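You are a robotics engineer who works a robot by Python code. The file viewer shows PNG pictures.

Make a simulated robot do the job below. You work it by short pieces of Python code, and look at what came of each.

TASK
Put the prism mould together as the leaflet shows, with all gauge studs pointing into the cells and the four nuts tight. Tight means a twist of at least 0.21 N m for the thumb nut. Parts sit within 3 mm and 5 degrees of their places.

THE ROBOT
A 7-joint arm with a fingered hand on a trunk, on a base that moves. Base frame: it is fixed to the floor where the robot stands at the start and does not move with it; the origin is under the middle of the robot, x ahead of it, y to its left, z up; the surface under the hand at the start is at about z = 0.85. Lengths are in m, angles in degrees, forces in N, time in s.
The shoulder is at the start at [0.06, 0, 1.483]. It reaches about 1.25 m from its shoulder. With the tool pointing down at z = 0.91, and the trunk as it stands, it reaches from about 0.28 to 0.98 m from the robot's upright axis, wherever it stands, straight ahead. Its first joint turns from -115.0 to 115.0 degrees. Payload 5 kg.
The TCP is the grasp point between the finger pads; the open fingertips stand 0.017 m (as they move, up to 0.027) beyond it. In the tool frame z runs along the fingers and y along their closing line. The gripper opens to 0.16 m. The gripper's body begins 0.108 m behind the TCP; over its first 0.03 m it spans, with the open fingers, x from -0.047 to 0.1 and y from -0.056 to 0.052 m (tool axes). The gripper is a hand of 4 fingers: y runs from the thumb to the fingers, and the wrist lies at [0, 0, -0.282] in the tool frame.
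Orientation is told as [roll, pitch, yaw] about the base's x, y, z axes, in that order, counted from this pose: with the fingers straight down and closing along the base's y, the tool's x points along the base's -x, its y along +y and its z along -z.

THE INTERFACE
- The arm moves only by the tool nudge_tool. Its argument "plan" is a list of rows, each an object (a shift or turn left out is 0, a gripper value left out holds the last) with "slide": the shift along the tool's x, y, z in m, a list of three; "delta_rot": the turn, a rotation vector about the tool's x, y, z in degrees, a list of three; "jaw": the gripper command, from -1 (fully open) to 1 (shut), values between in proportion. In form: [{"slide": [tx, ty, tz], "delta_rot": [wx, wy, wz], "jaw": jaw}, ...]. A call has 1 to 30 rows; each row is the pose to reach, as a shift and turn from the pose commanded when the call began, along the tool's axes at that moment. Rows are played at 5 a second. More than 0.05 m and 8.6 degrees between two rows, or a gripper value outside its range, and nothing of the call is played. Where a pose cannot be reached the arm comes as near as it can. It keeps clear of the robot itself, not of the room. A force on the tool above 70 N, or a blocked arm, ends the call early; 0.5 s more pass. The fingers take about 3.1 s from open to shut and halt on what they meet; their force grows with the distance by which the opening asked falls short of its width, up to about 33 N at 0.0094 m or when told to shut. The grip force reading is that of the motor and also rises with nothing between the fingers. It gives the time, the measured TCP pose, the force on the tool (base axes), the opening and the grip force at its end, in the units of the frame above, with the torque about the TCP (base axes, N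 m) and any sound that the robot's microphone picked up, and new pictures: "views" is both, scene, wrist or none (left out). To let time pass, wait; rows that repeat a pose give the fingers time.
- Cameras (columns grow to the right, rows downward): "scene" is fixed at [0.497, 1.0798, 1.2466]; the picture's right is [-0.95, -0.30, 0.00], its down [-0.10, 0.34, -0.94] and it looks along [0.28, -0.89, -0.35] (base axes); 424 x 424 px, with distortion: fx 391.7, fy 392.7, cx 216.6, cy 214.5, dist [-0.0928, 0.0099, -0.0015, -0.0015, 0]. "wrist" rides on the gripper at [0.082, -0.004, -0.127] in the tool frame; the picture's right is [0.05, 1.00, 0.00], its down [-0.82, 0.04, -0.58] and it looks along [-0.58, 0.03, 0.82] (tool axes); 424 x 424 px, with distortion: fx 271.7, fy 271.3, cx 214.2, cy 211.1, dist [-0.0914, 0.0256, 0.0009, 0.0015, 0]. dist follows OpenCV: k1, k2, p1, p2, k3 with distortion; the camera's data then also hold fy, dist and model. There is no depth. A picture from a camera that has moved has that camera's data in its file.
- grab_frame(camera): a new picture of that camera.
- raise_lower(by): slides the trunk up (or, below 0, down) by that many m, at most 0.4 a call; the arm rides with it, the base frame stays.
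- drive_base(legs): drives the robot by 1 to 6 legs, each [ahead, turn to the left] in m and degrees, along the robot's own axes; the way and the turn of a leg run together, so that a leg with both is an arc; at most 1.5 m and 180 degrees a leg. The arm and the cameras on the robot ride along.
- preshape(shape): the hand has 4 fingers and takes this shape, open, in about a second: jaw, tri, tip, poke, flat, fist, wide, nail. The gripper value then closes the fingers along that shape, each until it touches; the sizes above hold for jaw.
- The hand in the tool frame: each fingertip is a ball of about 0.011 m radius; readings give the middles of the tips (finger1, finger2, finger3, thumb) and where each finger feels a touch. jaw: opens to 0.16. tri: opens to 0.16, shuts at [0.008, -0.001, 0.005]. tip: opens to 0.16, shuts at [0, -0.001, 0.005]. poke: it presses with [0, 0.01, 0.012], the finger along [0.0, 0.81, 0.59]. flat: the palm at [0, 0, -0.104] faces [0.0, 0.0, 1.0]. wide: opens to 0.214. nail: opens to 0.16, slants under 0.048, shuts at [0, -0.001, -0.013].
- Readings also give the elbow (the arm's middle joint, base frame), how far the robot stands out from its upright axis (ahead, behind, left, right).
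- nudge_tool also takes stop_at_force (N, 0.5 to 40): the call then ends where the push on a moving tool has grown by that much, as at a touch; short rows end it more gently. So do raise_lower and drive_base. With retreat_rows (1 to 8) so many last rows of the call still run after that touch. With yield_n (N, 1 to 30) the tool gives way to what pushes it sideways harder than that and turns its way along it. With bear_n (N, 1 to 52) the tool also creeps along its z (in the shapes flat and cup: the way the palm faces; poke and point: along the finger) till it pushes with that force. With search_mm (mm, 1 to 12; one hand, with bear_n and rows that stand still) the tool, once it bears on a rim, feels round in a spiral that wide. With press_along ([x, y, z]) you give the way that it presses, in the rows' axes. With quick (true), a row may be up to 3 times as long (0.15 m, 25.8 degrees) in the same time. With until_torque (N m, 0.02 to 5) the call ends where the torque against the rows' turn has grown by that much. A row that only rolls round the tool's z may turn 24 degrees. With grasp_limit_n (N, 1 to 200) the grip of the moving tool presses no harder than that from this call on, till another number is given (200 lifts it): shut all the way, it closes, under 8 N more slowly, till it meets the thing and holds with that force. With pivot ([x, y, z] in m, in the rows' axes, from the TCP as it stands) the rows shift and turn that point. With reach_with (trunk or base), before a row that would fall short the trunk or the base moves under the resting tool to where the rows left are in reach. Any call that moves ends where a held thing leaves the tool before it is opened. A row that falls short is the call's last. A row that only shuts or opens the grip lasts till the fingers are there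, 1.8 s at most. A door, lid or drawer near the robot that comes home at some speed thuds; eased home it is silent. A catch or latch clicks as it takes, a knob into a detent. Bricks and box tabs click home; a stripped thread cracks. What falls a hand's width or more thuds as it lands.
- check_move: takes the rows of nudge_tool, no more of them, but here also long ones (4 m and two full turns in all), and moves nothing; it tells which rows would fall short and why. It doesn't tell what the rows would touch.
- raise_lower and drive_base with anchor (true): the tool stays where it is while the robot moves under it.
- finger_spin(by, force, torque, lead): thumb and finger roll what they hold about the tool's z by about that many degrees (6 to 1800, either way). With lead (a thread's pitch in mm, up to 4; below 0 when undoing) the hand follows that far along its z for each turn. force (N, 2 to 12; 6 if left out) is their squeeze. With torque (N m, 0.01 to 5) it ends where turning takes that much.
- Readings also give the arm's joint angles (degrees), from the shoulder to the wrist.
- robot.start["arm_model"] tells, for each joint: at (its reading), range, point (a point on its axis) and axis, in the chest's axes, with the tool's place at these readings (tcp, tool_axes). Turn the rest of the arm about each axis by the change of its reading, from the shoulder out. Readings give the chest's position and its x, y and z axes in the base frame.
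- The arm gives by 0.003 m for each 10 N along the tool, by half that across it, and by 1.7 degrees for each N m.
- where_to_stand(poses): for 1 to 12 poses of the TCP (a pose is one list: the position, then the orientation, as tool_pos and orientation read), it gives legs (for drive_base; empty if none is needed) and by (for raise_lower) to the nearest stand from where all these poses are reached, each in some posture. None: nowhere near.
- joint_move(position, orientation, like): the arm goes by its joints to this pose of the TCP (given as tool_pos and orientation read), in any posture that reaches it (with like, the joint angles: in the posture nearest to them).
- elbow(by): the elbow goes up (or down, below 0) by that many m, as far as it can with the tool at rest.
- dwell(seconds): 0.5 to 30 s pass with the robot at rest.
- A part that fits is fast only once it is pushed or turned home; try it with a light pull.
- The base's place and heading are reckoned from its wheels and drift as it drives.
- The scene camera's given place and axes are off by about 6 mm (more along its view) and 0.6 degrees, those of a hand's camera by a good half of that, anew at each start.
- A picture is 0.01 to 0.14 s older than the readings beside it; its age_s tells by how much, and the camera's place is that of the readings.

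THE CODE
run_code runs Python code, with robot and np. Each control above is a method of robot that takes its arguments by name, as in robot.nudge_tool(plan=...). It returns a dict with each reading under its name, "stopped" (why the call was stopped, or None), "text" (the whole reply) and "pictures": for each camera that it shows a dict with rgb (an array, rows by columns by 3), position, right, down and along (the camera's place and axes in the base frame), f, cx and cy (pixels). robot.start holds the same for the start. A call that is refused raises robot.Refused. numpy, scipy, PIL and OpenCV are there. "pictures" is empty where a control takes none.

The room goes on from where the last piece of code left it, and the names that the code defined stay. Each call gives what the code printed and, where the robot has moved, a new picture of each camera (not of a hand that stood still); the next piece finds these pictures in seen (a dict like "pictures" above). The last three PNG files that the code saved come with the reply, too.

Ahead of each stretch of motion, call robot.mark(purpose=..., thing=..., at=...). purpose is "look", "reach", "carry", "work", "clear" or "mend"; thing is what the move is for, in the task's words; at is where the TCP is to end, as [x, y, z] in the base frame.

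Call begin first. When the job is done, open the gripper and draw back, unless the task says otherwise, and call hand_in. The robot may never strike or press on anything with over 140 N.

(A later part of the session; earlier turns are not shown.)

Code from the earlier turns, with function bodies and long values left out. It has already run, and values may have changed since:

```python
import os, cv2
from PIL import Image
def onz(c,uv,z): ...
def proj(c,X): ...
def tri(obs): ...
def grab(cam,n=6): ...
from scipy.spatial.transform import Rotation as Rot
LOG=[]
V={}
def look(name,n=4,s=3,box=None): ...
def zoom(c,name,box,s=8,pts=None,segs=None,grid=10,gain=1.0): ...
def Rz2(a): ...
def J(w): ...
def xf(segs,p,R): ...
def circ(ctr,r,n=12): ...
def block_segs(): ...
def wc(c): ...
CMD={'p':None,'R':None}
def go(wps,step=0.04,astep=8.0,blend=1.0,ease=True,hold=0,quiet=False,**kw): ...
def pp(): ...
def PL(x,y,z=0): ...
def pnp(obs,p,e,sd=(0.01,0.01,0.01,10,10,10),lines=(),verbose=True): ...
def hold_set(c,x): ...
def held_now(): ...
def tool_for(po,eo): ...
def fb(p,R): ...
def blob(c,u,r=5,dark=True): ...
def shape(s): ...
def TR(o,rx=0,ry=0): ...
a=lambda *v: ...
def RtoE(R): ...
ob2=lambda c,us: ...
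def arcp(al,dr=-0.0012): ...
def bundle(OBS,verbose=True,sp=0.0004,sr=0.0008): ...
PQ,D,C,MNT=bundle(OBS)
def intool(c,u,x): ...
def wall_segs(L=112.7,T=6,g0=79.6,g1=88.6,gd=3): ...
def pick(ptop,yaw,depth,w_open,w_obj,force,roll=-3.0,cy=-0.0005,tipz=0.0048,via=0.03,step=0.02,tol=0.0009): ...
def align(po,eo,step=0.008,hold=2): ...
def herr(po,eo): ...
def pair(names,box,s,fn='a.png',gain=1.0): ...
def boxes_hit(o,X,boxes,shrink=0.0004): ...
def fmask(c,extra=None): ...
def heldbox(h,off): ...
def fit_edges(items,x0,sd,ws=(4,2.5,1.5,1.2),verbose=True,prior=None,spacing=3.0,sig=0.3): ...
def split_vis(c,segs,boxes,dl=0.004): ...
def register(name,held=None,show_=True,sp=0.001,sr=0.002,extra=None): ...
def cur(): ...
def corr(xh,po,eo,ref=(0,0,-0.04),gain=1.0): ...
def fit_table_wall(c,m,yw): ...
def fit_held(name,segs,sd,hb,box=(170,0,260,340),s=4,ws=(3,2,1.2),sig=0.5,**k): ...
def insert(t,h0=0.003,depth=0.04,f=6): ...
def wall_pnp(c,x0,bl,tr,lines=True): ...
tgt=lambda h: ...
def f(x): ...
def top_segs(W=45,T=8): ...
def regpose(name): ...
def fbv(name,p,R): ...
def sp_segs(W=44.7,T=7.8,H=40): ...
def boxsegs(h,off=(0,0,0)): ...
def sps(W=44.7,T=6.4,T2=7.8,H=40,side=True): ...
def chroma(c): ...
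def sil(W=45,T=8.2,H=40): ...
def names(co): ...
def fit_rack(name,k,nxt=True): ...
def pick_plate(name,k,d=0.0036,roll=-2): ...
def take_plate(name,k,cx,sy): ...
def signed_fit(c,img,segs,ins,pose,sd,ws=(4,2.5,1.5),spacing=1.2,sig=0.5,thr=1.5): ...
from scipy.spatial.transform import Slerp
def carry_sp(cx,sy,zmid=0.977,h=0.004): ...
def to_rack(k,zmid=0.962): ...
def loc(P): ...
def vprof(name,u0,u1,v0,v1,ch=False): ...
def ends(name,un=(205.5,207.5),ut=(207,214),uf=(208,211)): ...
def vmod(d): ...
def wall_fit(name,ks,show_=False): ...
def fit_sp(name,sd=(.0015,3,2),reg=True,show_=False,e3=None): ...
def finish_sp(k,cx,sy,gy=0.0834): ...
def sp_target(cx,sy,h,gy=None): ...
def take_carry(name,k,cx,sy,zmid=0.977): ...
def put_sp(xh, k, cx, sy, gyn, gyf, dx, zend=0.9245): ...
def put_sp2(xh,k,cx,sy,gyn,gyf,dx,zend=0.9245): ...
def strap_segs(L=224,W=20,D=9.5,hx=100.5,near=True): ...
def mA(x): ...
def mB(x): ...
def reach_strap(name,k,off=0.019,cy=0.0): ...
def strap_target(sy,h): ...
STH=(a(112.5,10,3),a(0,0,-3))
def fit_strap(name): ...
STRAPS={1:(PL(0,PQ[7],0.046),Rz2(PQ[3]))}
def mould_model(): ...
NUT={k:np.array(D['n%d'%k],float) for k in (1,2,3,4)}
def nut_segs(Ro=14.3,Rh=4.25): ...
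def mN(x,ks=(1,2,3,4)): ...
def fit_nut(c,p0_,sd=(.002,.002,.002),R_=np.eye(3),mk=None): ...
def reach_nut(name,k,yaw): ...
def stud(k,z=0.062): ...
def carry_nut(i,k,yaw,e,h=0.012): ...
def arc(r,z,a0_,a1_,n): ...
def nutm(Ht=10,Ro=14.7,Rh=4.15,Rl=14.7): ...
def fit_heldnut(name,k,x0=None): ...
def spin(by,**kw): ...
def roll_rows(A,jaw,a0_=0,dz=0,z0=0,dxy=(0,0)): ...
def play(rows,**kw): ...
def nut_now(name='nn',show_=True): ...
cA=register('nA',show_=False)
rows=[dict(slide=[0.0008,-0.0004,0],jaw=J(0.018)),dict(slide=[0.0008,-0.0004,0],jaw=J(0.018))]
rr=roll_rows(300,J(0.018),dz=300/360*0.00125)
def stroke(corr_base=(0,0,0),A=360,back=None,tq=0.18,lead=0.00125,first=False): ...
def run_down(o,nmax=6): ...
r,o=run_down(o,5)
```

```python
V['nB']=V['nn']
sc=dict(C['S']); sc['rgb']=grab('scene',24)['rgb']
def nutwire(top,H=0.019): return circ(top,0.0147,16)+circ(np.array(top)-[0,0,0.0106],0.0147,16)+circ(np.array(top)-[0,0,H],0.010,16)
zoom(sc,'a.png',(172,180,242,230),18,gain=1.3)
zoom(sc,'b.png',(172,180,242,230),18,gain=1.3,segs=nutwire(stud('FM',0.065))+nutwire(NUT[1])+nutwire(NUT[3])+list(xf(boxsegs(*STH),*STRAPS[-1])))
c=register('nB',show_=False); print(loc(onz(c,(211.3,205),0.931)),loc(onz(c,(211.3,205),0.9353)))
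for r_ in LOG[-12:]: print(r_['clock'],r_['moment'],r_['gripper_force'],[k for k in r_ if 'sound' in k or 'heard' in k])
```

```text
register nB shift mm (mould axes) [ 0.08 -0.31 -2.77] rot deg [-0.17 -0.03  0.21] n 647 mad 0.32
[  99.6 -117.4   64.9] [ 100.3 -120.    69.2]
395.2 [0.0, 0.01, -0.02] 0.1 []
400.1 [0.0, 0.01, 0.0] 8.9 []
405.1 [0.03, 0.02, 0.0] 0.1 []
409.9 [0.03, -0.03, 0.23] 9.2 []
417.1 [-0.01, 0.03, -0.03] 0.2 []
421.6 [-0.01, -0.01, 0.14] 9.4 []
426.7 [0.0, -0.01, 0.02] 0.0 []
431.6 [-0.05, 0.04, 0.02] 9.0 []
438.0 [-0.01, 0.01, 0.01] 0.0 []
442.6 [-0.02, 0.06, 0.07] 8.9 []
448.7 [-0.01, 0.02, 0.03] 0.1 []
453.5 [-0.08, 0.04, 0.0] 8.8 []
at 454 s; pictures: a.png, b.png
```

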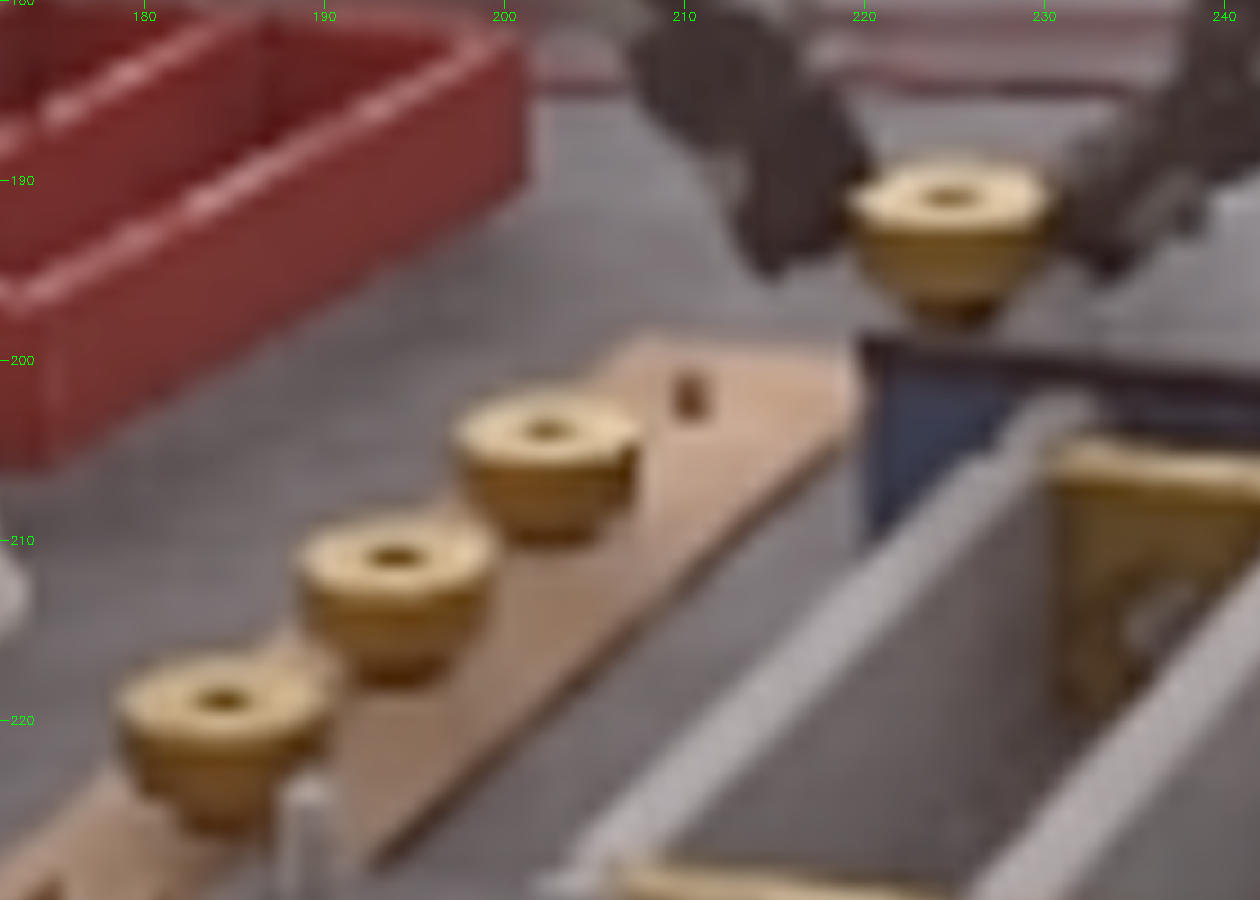

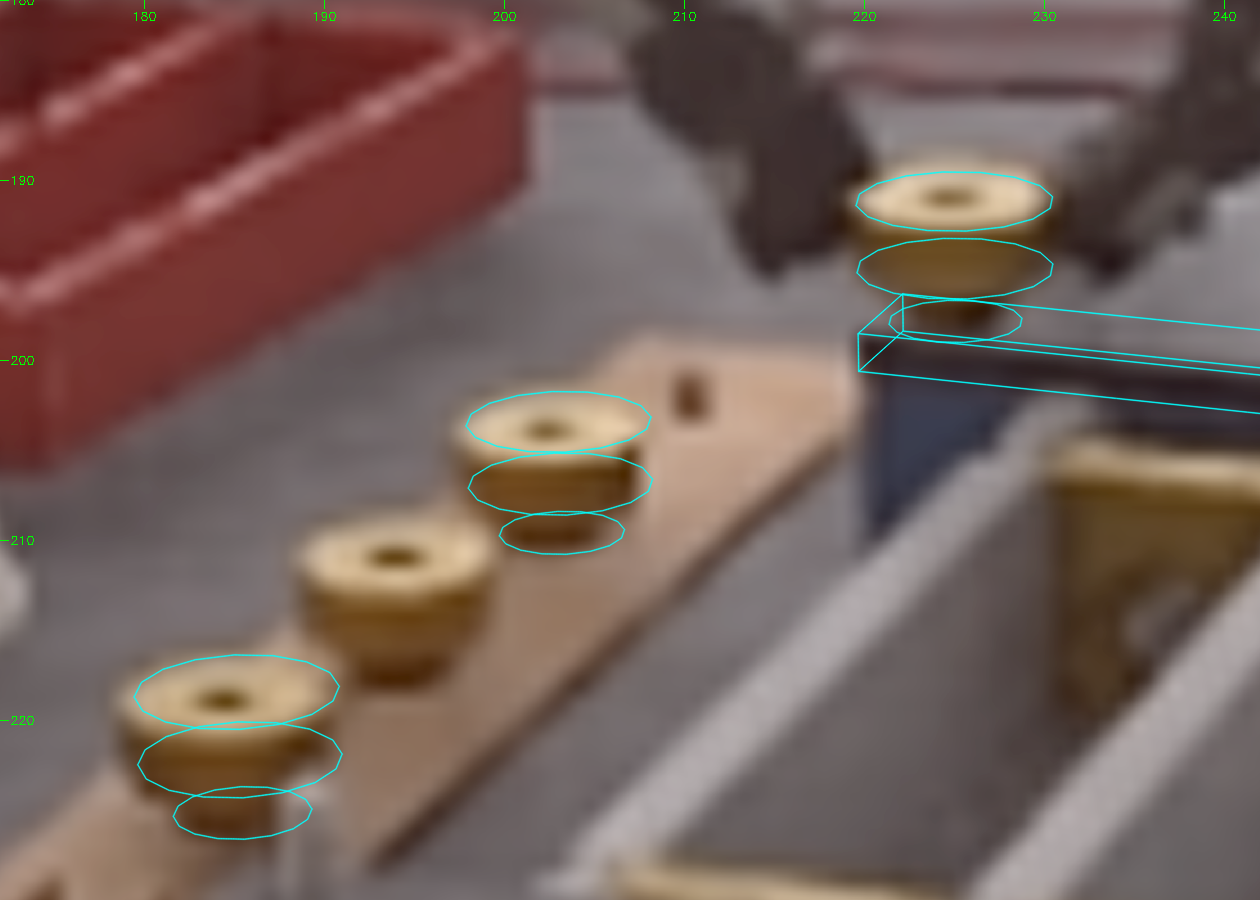

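```python
cA=V['n4a']['reg']; cB=V['nh']['reg']; cC=V['nA']['reg']
zoom(cA,'t1.png',(220,70,305,135),10,gain=1.1); zoom(cB,'t2.png',(335,25,420,115),10,gain=1.1); zoom(cC,'t3.png',(0,60,85,150),10,gain=1.1)
```

```text
at 454 s; pictures: t1.png, t2.png, t3.png
```

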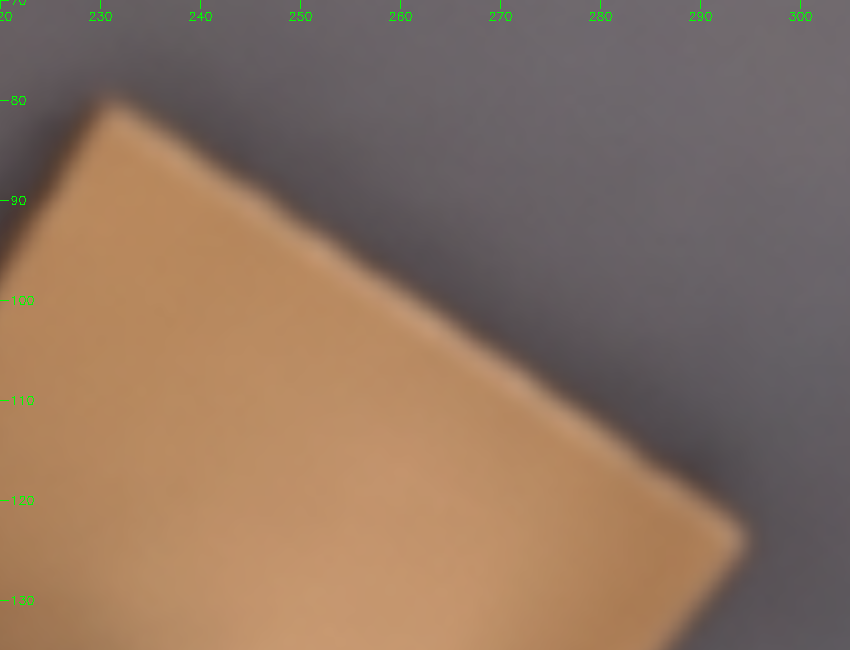

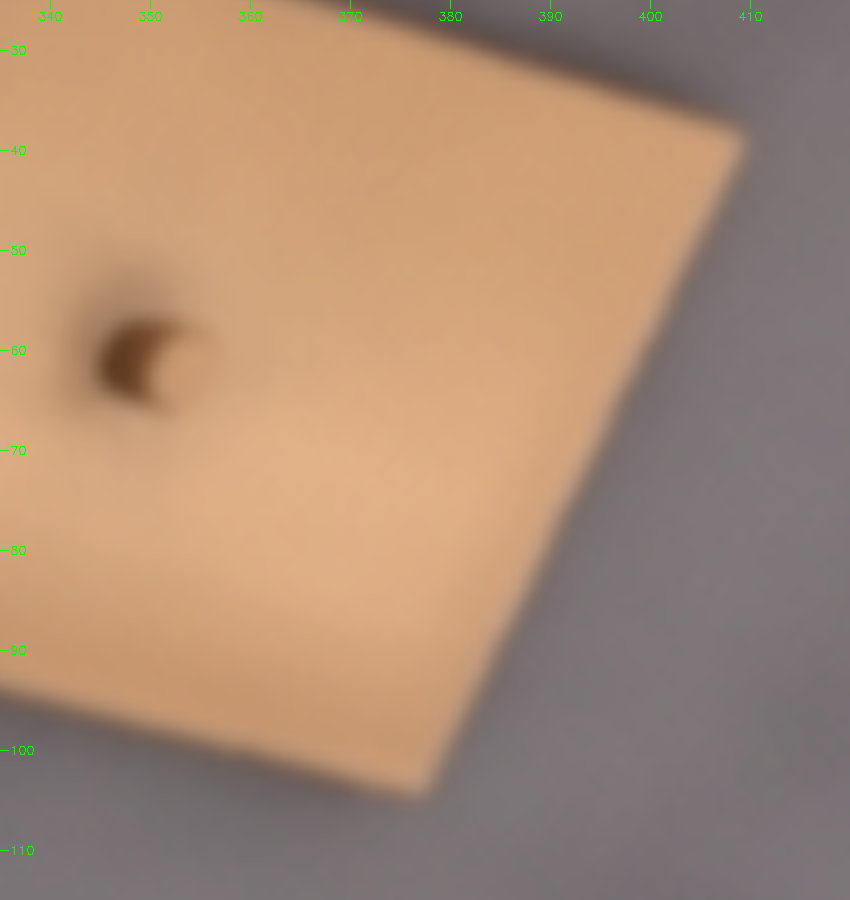

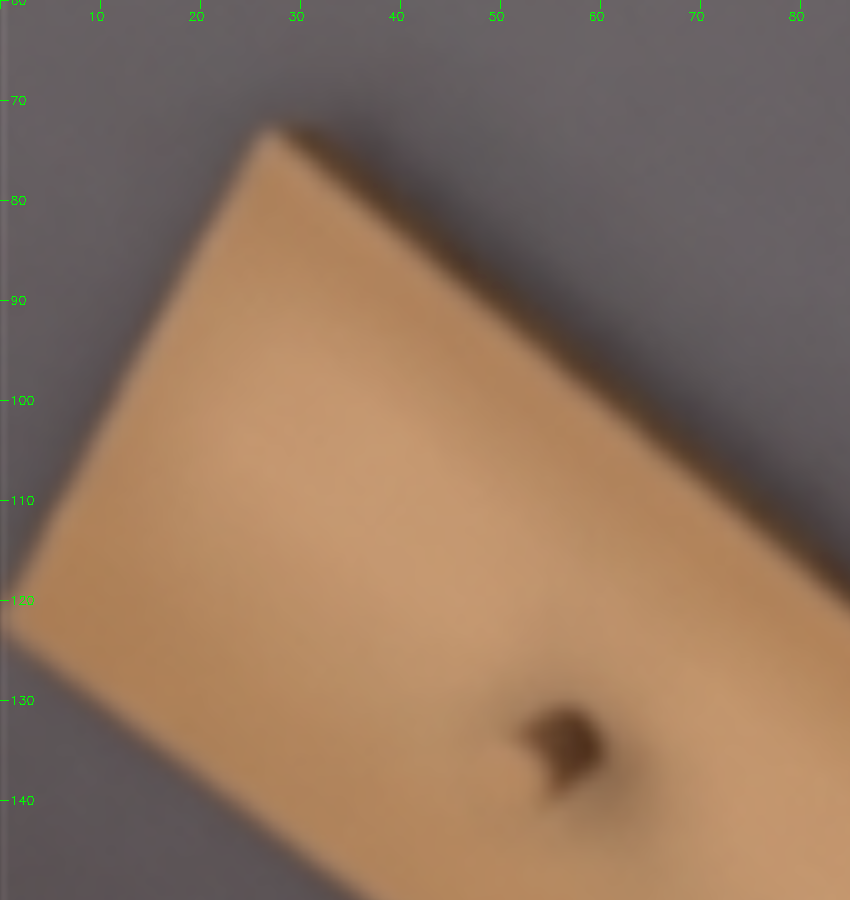

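```python
print('rack corner +x',tri([(cA,(230.8,79.2)),(cB,(410.2,38.0)),(cC,(-0.3,122.5))]))
print('rack corner -x',tri([(cA,(295.3,123.5)),(cB,(377.7,105.2)),(cC,(26.5,72))]))
cD=V['nB']['reg']
def mN2(x): return np.concatenate([nut_segs(14.7,4.15)+np.r_[x[2*i:2*i+2],x[4]] for i in range(2)])
xx=fit_edges([(lambda x:cA,mN2,None),(lambda x:cB,mN2,None),(lambda x:cD,mN2,None)],np.r_[NUT[2][:2],NUT[3][:2],0.8772],[.002]*5,spacing=1.5,ws=(2.5,1.5,1.2))
# fitted nut: centre must lie on the stud axis; compare ray heights through the series
for n,uv in (('nh2',(208.2,199.3)),('nh3',(211.5,200.2)),('nA',(209.6,196.1)),('nB',(211.3,205.0))):
    c=V[n]['reg']; best=min(((np.linalg.norm(np.ravel(proj(c,stud('FM',z)))-uv),z) for z in np.arange(0.06,0.08,0.0001))); print(n,np.round(best,4))
zoom(cD,'a.png',(195,190,230,220),25,gain=1.6,segs=circ(stud('FM'),0.004,16)+circ(stud('FM',0.0668),0.00415,16))
```

```text
rack corner +x (array([ 0.8802, -0.0414,  0.8606]), [array([-1.5,  1.1]), array([ 2. , -0.2]), array([ 1., -1.])])
rack corner -x (array([ 0.8304, -0.0384,  0.8606]), [array([-0.8,  0.6]), array([ 1.4, -0.2]), array([ 1. , -0.6])])
fit [0.8652 0.1227 0.861  0.0609 0.8771] 
  sd [0. 0. 0. 0. 0.] n 526 mad px 0.33
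nh2 [0.4448 0.0727]
nh3 [0.4817 0.0702]
nA [1.1122 0.0738]
nB [0.8533 0.0671]
at 454 s; pictures: a.png
```

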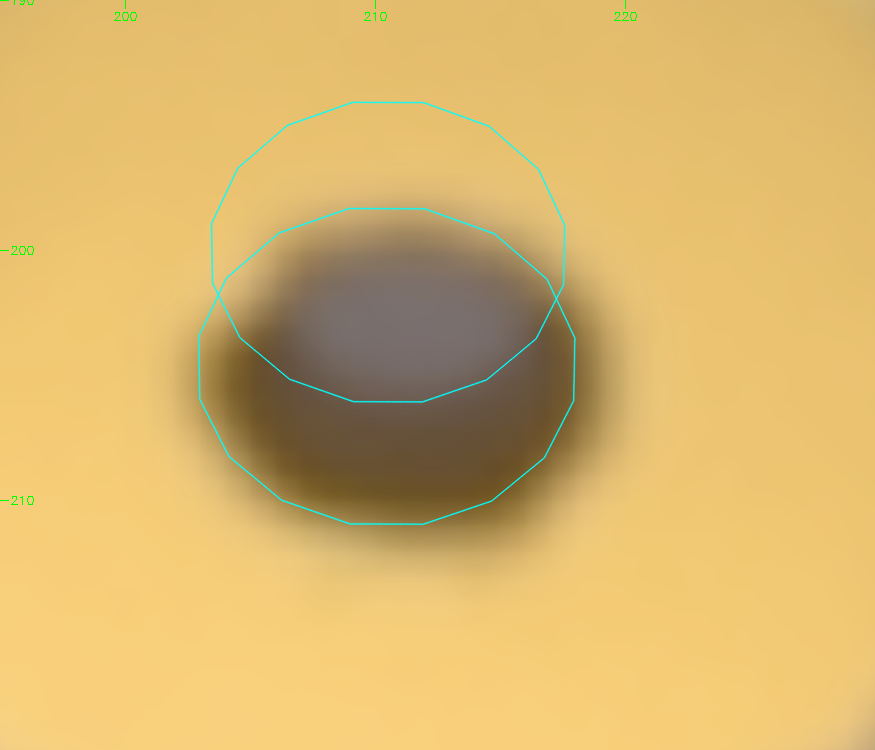

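```python
ims=[]
for n,k in (('p0b',3),('p0b',2),('p1a',1),('p2a',1),('p3a',1),('p4a',1),('n4a',1),('nb',1)):
    c=wc(V[n]); x=fit_nut(c,NUT[k],(.002,.002,.0003)); u=np.ravel(proj(c,x)).astype(int)
    d=c['position']-x; az=np.degrees(np.arctan2(d[1],d[0])); el=np.degrees(np.arctan2(d[2],np.hypot(d[0],d[1])))
    sg=list(np.array(arc(14.7,0,0,360,24)+arc(9,-18,az-60,az+60,8)+arc(14.7,-10,az-80,az+80,8))+x)
    zoom(c,'t.png',(u[0]-19,u[1]-28,u[0]+19,u[1]+12),8,gain=1.3,segs=sg,grid=0); im=np.array(Image.open('t.png'))
    zoom(c,'t.png',(u[0]-19,u[1]-28,u[0]+19,u[1]+12),8,gain=1.3,grid=0); im2=np.array(Image.open('t.png'))
    cv2.putText(im,'%s el%d'%(n,el),(10,310),0,0.6,(255,255,0),2); ims.append(np.vstack([im,im2]))
Image.fromarray(np.vstack([np.hstack(ims[:4]),np.hstack(ims[4:])])).save('a.png')
```

```text
at 454 s; pictures: t.png, a.png
```

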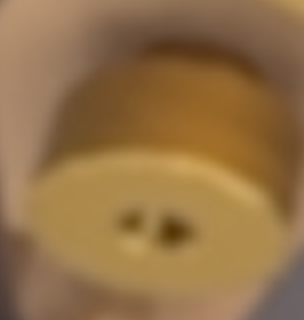

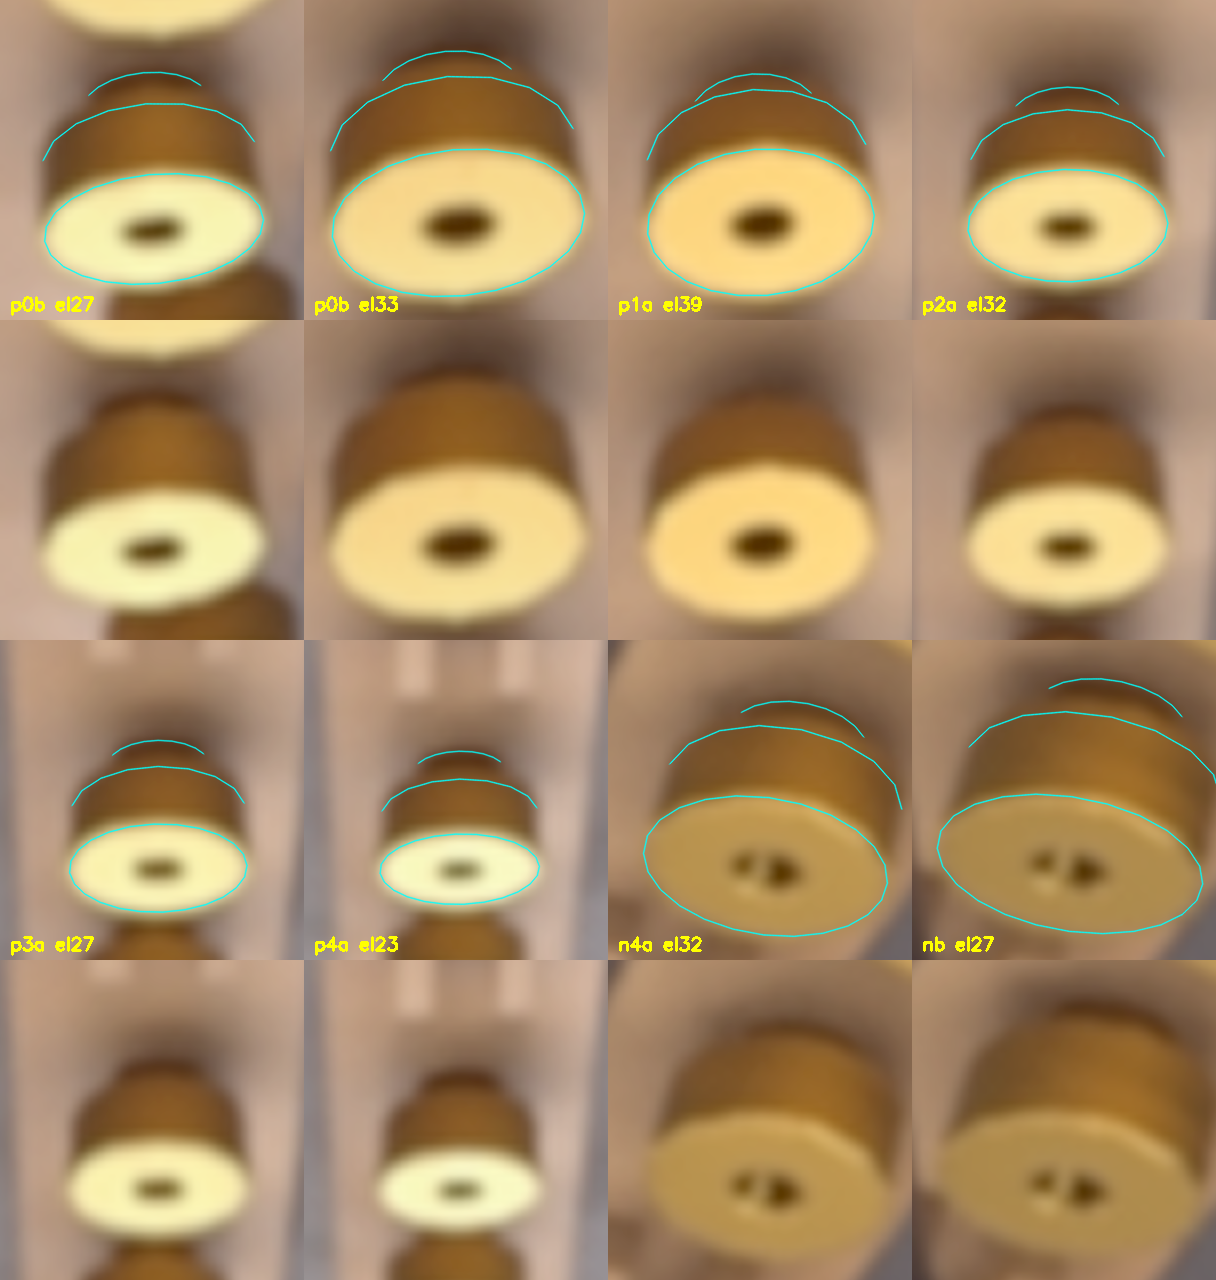

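```python
def studwire(k,c):
    d=c['position']-stud(k); az=np.degrees(np.arctan2(d[1],d[0]))
    return list(np.array(arc(4,0,az-80,az+80,6))+stud(k,0.046))+list(np.array(arc(4,0,0,360,12))+stud(k,0.062))
blk=lambda s: list(xf(boxsegs(a(112,10,20),a(0,0,-20)),PL(0,s*PQ[7],0.04),Rz2(PQ[3])))
c=V['n4a']['reg']
sg=studwire('FM',c)+list(xf(boxsegs(*STH),*STRAPS[-1]))+blk(-1)
zoom(c,'t1.png',(225,265,290,360),10,gain=1.4,segs=sg); zoom(c,'t2.png',(225,265,290,360),10,gain=1.4)
Image.fromarray(np.hstack([np.array(Image.open(f_)) for f_ in ('t1.png','t2.png')])).save('a.png')
c=register('nb',show_=False); sg=studwire('FM',c)+list(xf(boxsegs(*STH),*STRAPS[-1]))+blk(-1)
zoom(c,'t1.png',(230,295,295,400),10,gain=1.4,segs=sg); zoom(c,'t2.png',(230,295,295,400),10,gain=1.4)
Image.fromarray(np.hstack([np.array(Image.open(f_)) for f_ in ('t1.png','t2.png')])).save('b.png')
c=V['nB']['reg']; sg=studwire('FP',c)+list(xf(boxsegs(*STH),*STRAPS[1]))+blk(1)
zoom(c,'t1.png',(140,320,185,390),13,gain=1.4,segs=sg); zoom(c,'t2.png',(140,320,185,390),13,gain=1.4)
Image.fromarray(np.hstack([np.array(Image.open(f_)) for f_ in ('t1.png','t2.png')])).save('c.png')
```

```text
register nb shift mm (mould axes) [-2.53  0.58 -0.98] rot deg [-0.02  0.02  0.09] n 191 mad 0.24
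at 454 s; pictures: t1.png, t2.png, c.png
```

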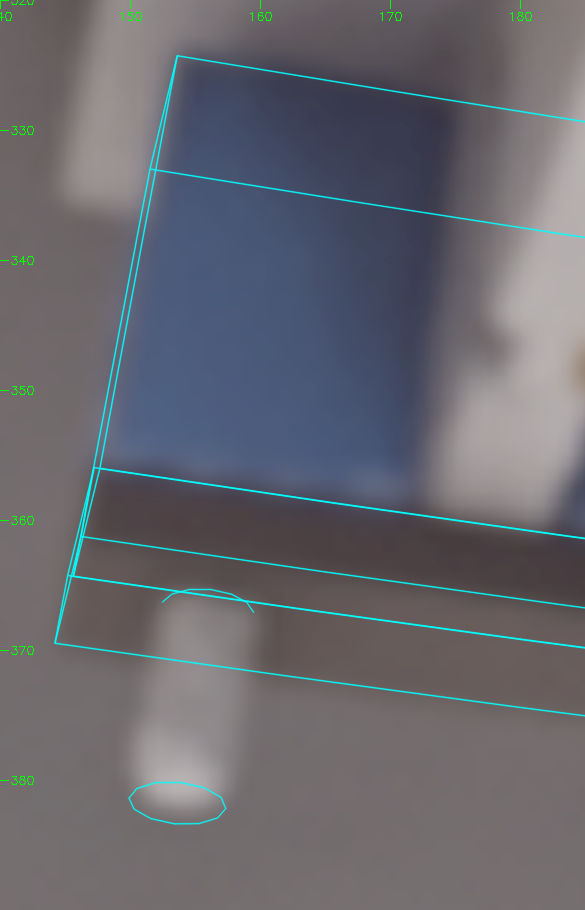

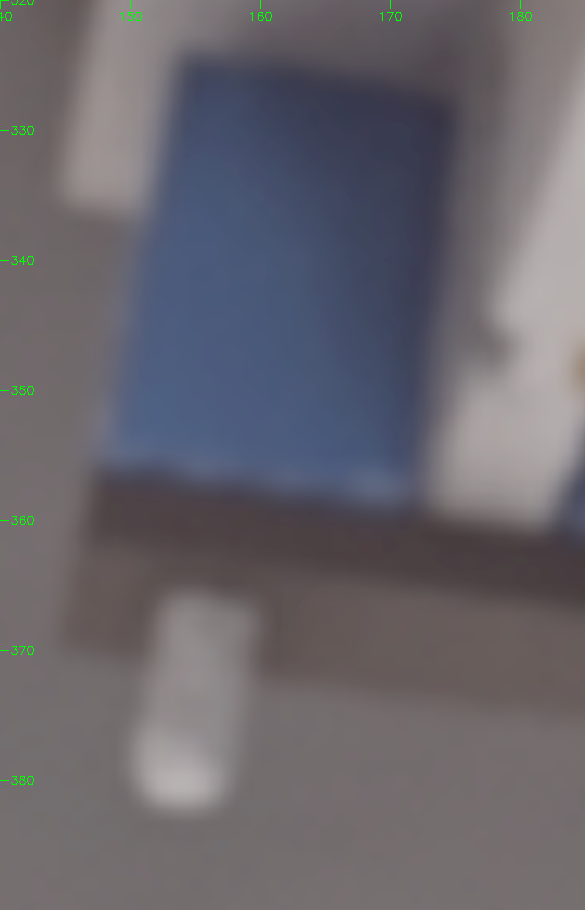

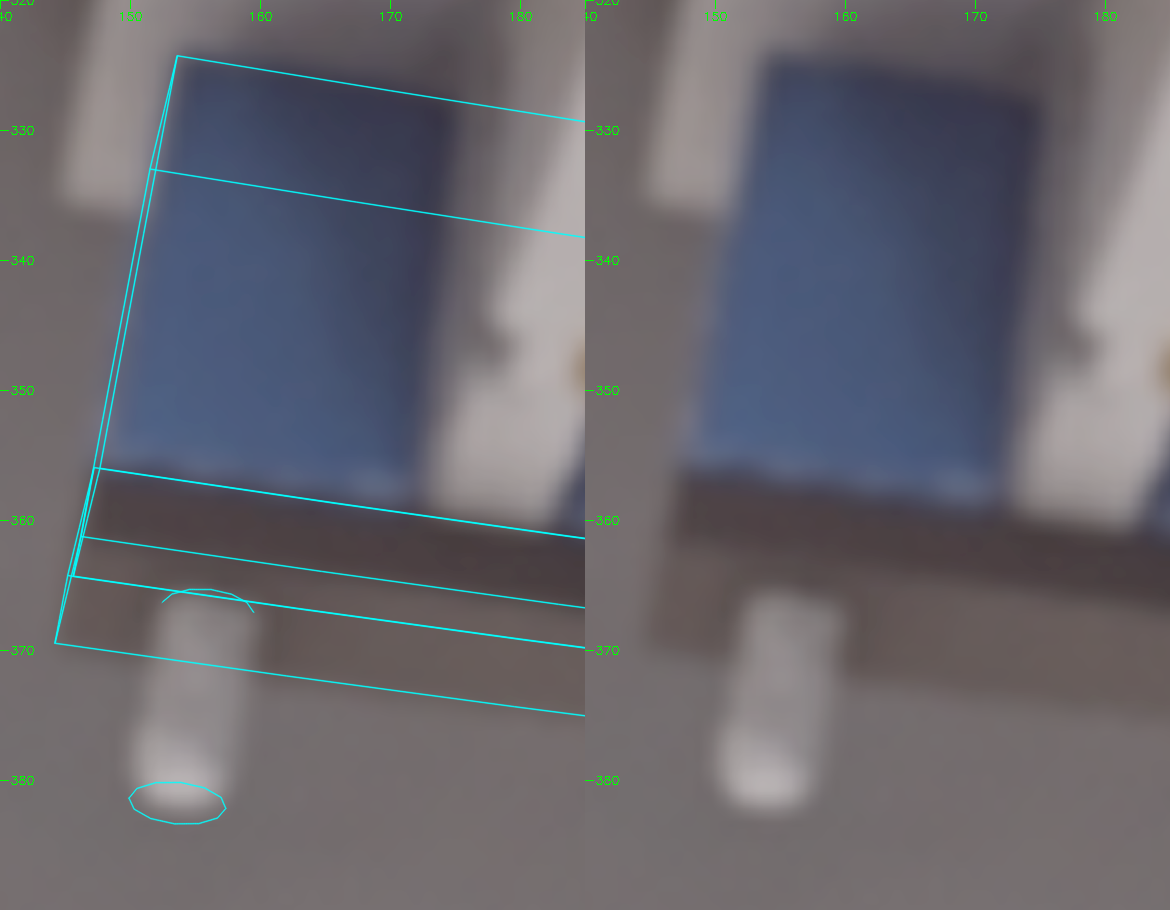

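View b.png

```text
The path b.png is not an absolute path, it should start with `/`. Maybe you meant /b.png?
```

```python
Image.open('a.png').save('a2.png'); Image.open('b.png').save('b2.png')
```

```text
at 454 s; pictures: a2.png, b2.png
```

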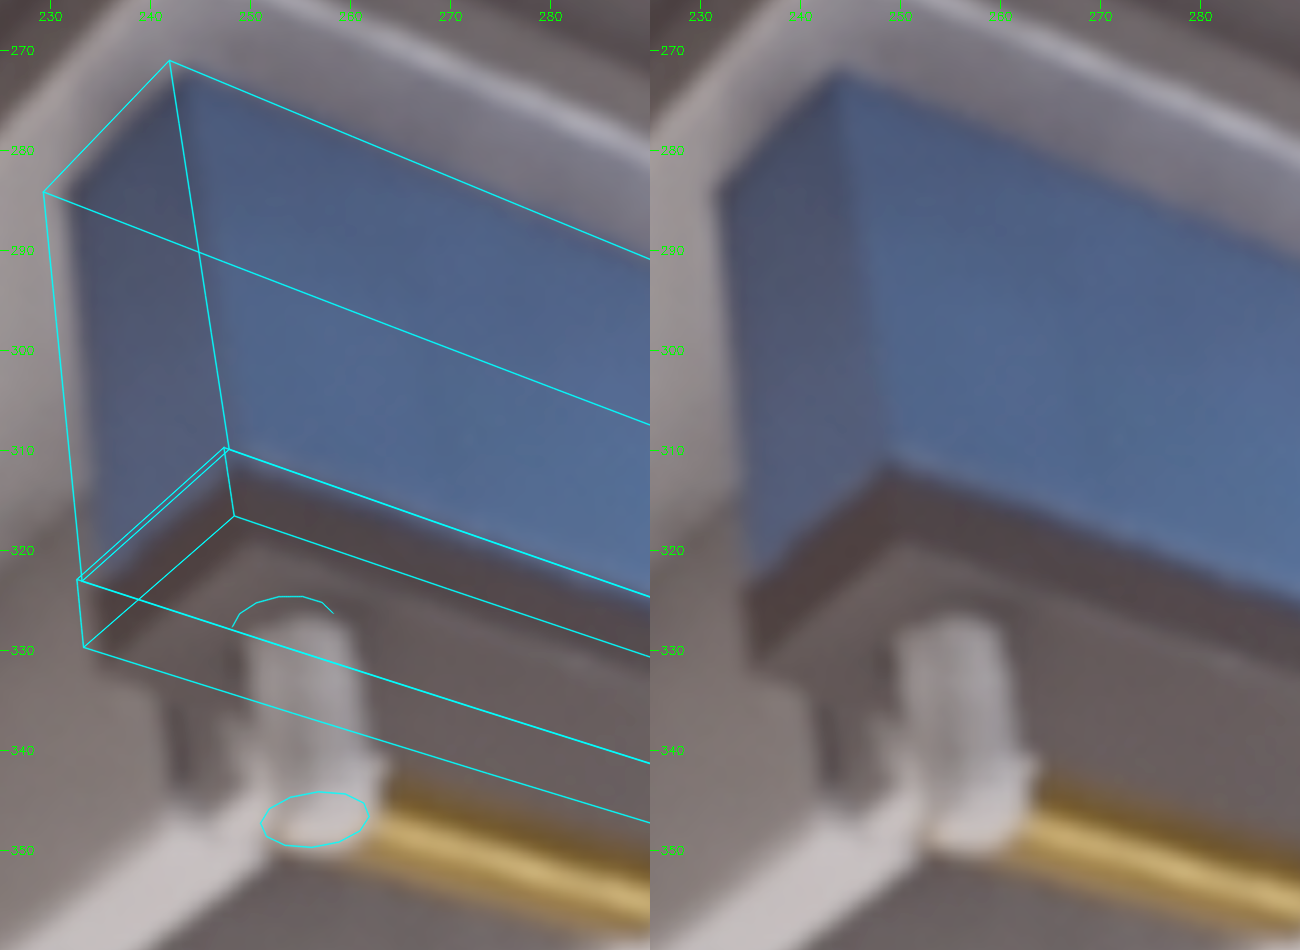

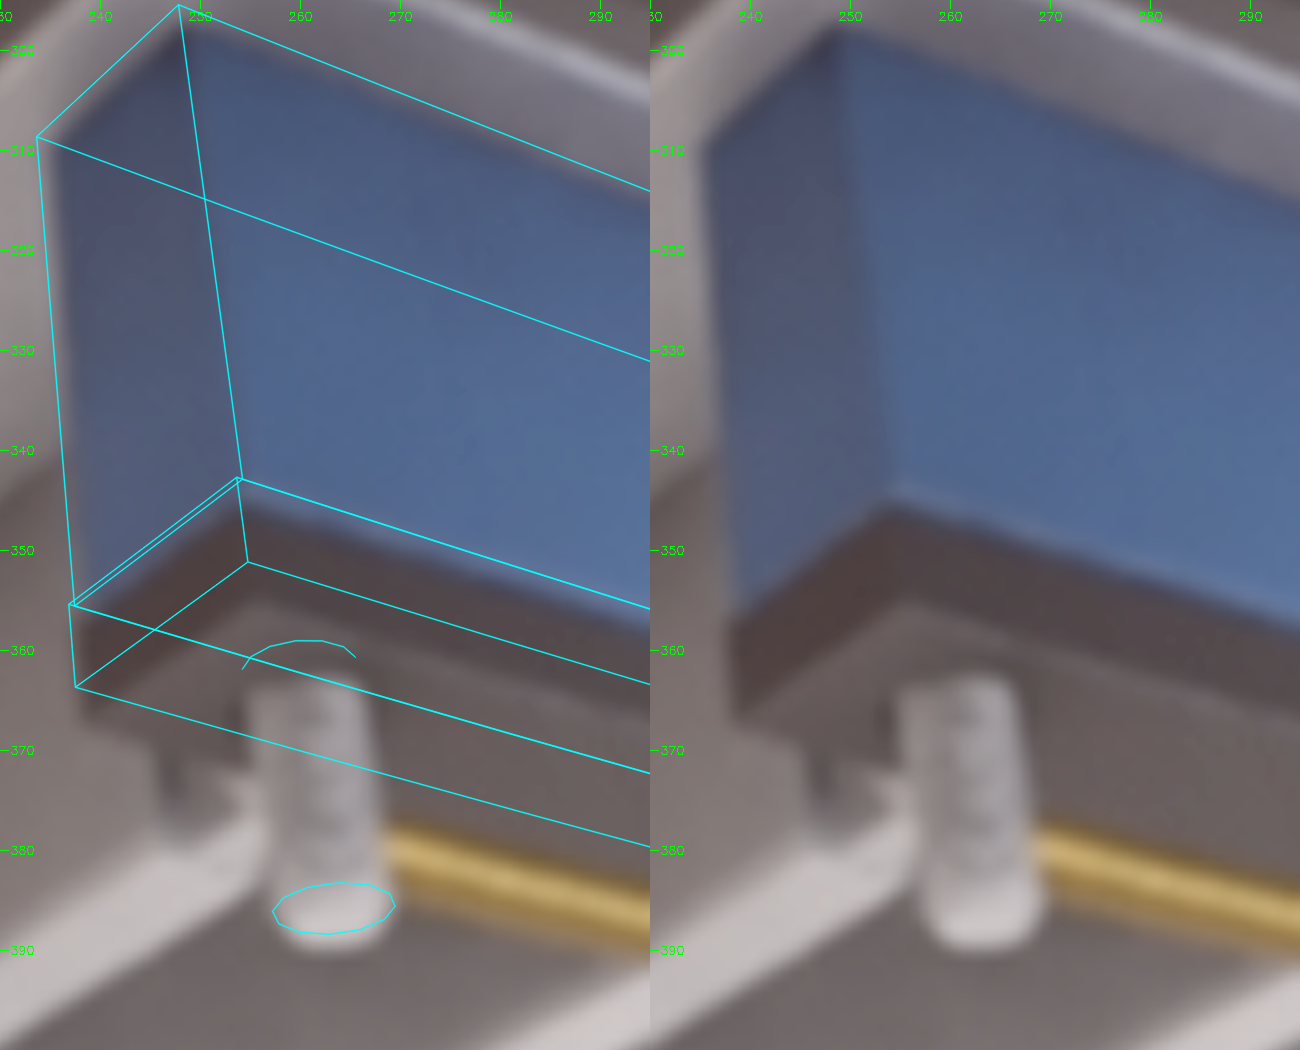

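```python
pm,Rm2=regpose('nB'); top=stud('FM',0.0668); d=top+[0,0,0.0005]-pm; print('move mm',(d*1000).round(1))
dt=CMD['R'].T@d
r=play([dict(jaw=J(0.037))]+roll_rows(-100,J(0.037),dz=dt[2],dxy=dt[:2]))
x=nut_now(show_=False)
rows=[dict(jaw=1.0)]*2+[dict(delta_rot=[0,0,3.0*(i+1)],slide=[0,0,3.0*(i+1)/360*0.00125],jaw=1.0) for i in range(28)]
r=play(rows,until_torque=0.35,grasp_limit_n=24)
print(r['text'][:600])
x=nut_now()
```

```text
move mm [-0.3  2.4  1.7]
clock:457.1 | stopped:None | tool_pos:[0.7835, 0.0994, 0.9348] | orientation:[0.8, -0.2, -161.2] | wrist_force:[-0.2, 0.1, -1.1] | moment:[0.02, -0.01, 0.01] | opening:0.0369 | gripper_force:0.0
   joints [-43.2, 44.7, -10.4, 112.7, 16.2, 24.1, 71.6]
   nut top in tool mm [-0.3  1.2  0.9] base z 0.9346
clock:461.6 | stopped:stopped in row 10: the torque grew by the amount asked; the commanded pose is now the measured one | tool_pos:[0.7841, 0.0993, 0.9338] | orientation:[1.0, 0.4, 177.0] | wrist_force:[-0.6, -1.1, 0.1] | moment:[-0.05, -0.01, 0.31] | opening:0.0247 | gripper_force:24.0
    touch [None, [-0.0011, 0.0152, 0.0052], None, [0.0012, -0.013, 0.0028]]
    stopped in row 10 the torque grew by the amount asked; the commanded pose is now the measured one
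   joints [-47.2, 45.4, -15.3, 112.8, 24.2, 24.9, 86.7]
clock: 461.6
tool_pos: [0.7841, 0.0993, 0.9338]
orientation: [1.0, 0.4, 177.0]
wrist_force: [-0.6, -1.1, 0.1]
moment: [-0.05, -0.01, 0.31]
opening: 0.0247
gripper_force: 24.0
shape: tip
fingertips: [[0.0298, 0.096, 0.0044], [-0.0004, 0.0222, 0.0065], [-0.03, 0.0973, 0.0043], [-0.0003, -0.0219, 0.0034]]
touch: [-, [-0.0011, 0.0152, 0.0052], -, [0.0012, -0.013, 0.0028]]
joint angles: [-47.2, 45.4, -15.3, 112.8, 24.2, 24.9, 86.7]
elbow: [0.551, 0.1193, 1.6178]
joints allow a turn about the tool's z of: [120.0, -340.0]
trunk travel left (down, up): [-0.65, 0.34]
robot x, y, heading: [0.1489, -0.02
   nut top in tool mm [ 0.7  0.9 -1. ] base z 0.9342
at 462 s; pictures: scene, wrist, nn.png, held.png
```

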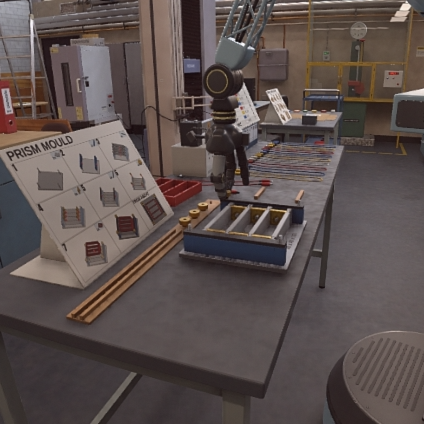

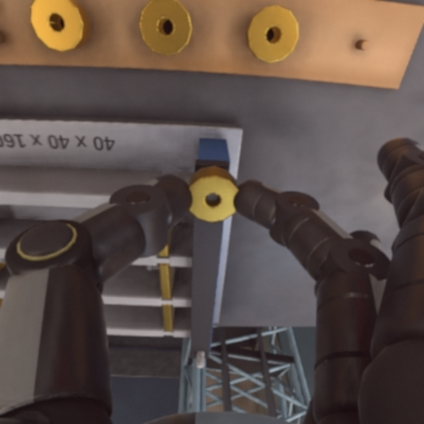

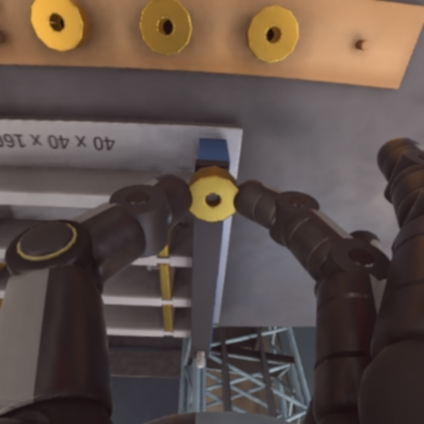

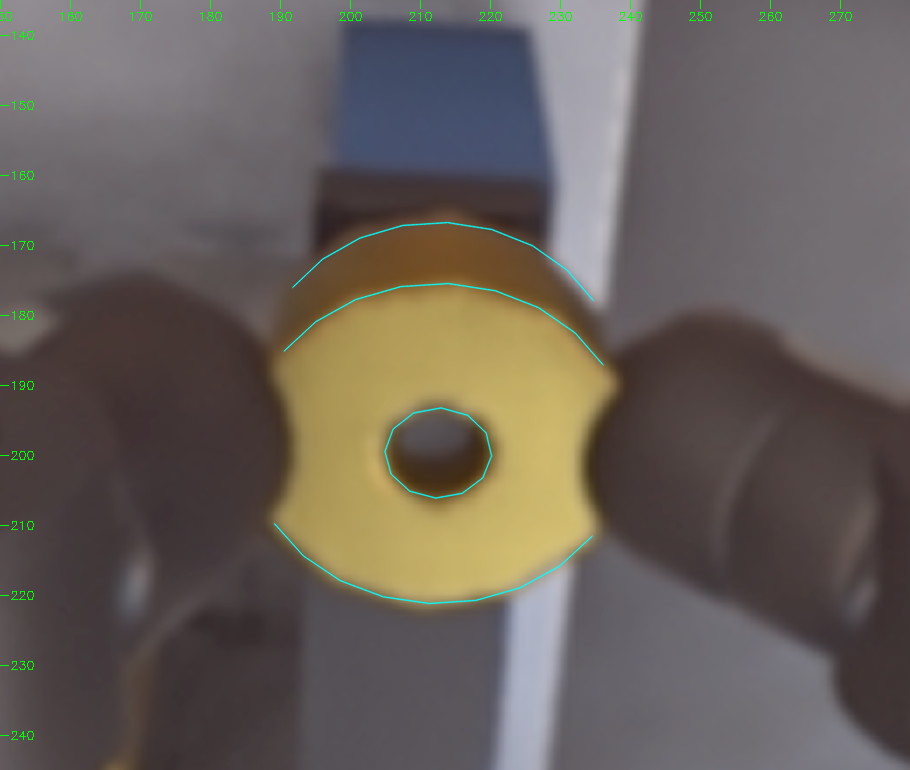

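```python
NUT[2][:2]=[0.8648,0.1227]; NUT[3][:2]=[0.8607,0.0609]
def to_nut(i,k,yaw):
    robot.mark(purpose='clear',thing='thumb nut %d'%(i-1),at=(CMD['p']+[0,0,0.025]).tolist())
    r=go([dict(d=[0,0,0],jaw=J(0.04),n=1)],quiet=True)
    robot.mark(purpose='reach',thing='thumb nut %d'%i,at=NUT[k].tolist())
    Rt=TR([0,0,yaw],0); ph=np.r_[NUT[k][:2],0.903]
    pa,Ra=CMD['p'].copy(),CMD['R'].copy(); sl=Slerp([0,1],Rot.from_matrix([Ra,Rt]))
    m1=pa+(ph-pa)*0.03; m1[2]=0.959; m2=ph+(pa-ph)*min(0.4,0.03/np.linalg.norm((pa-ph)[:2])); m2[2]=0.957
    r=go([dict(p=m1,step=0.016),dict(p=m2,o=sl(0.9).as_matrix(),step=0.035),dict(p=ph,o=Rt,step=0.025)],hold=1)
    look('na',s=3); c=register('na',show_=False); x=fit_nut(c,NUT[k],(.002,.002,.0005)); print('nut',k,NUT[k],'->',x); NUT[k]=x
    return c
c=to_nut(2,3,-228)
u=np.ravel(proj(c,stud('FM',0.055))).astype(int); print(u)
d=c['position']-stud('FM'); az=np.degrees(np.arctan2(d[1],d[0]))
sg=list(np.array(arc(14.7,0,0,360,24)+arc(9,-18,az-60,az+60,8)+arc(14.7,-10,az-80,az+80,8))+stud('FM',0.065))+list(xf(boxsegs(*STH),STRAPS[-1][0]+[0,0,0.001],STRAPS[-1][1]))
bx=(u[0]-35,u[1]-50,u[0]+35,min(u[1]+40,424))
zoom(c,'t1.png',bx,9,gain=1.5,segs=sg); zoom(c,'t2.png',bx,9,gain=1.5)
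Image.fromarray(np.hstack([np.array(Image.open(f_)) for f_ in ('t1.png','t2.png')])).save('a.png')
```

```text
clock:466.1 | stopped:None | tool_pos:[0.8617, 0.0605, 0.9017] | orientation:[0.2, 0.0, 131.9] | wrist_force:[0.3, -0.1, 0.3] | moment:[0.0, -0.06, 0.03] | opening:0.0409 | gripper_force:0.1
register na shift mm (mould axes) [-1.78 -0.26 -1.79] rot deg [-0.09  0.04  0.04] n 489 mad 0.3
nut 3 [0.8607 0.0609 0.8772] -> [0.8603 0.0606 0.8763]
[252 317]
at 466 s; pictures: scene, wrist, t1.png, t2.png, a.png
```

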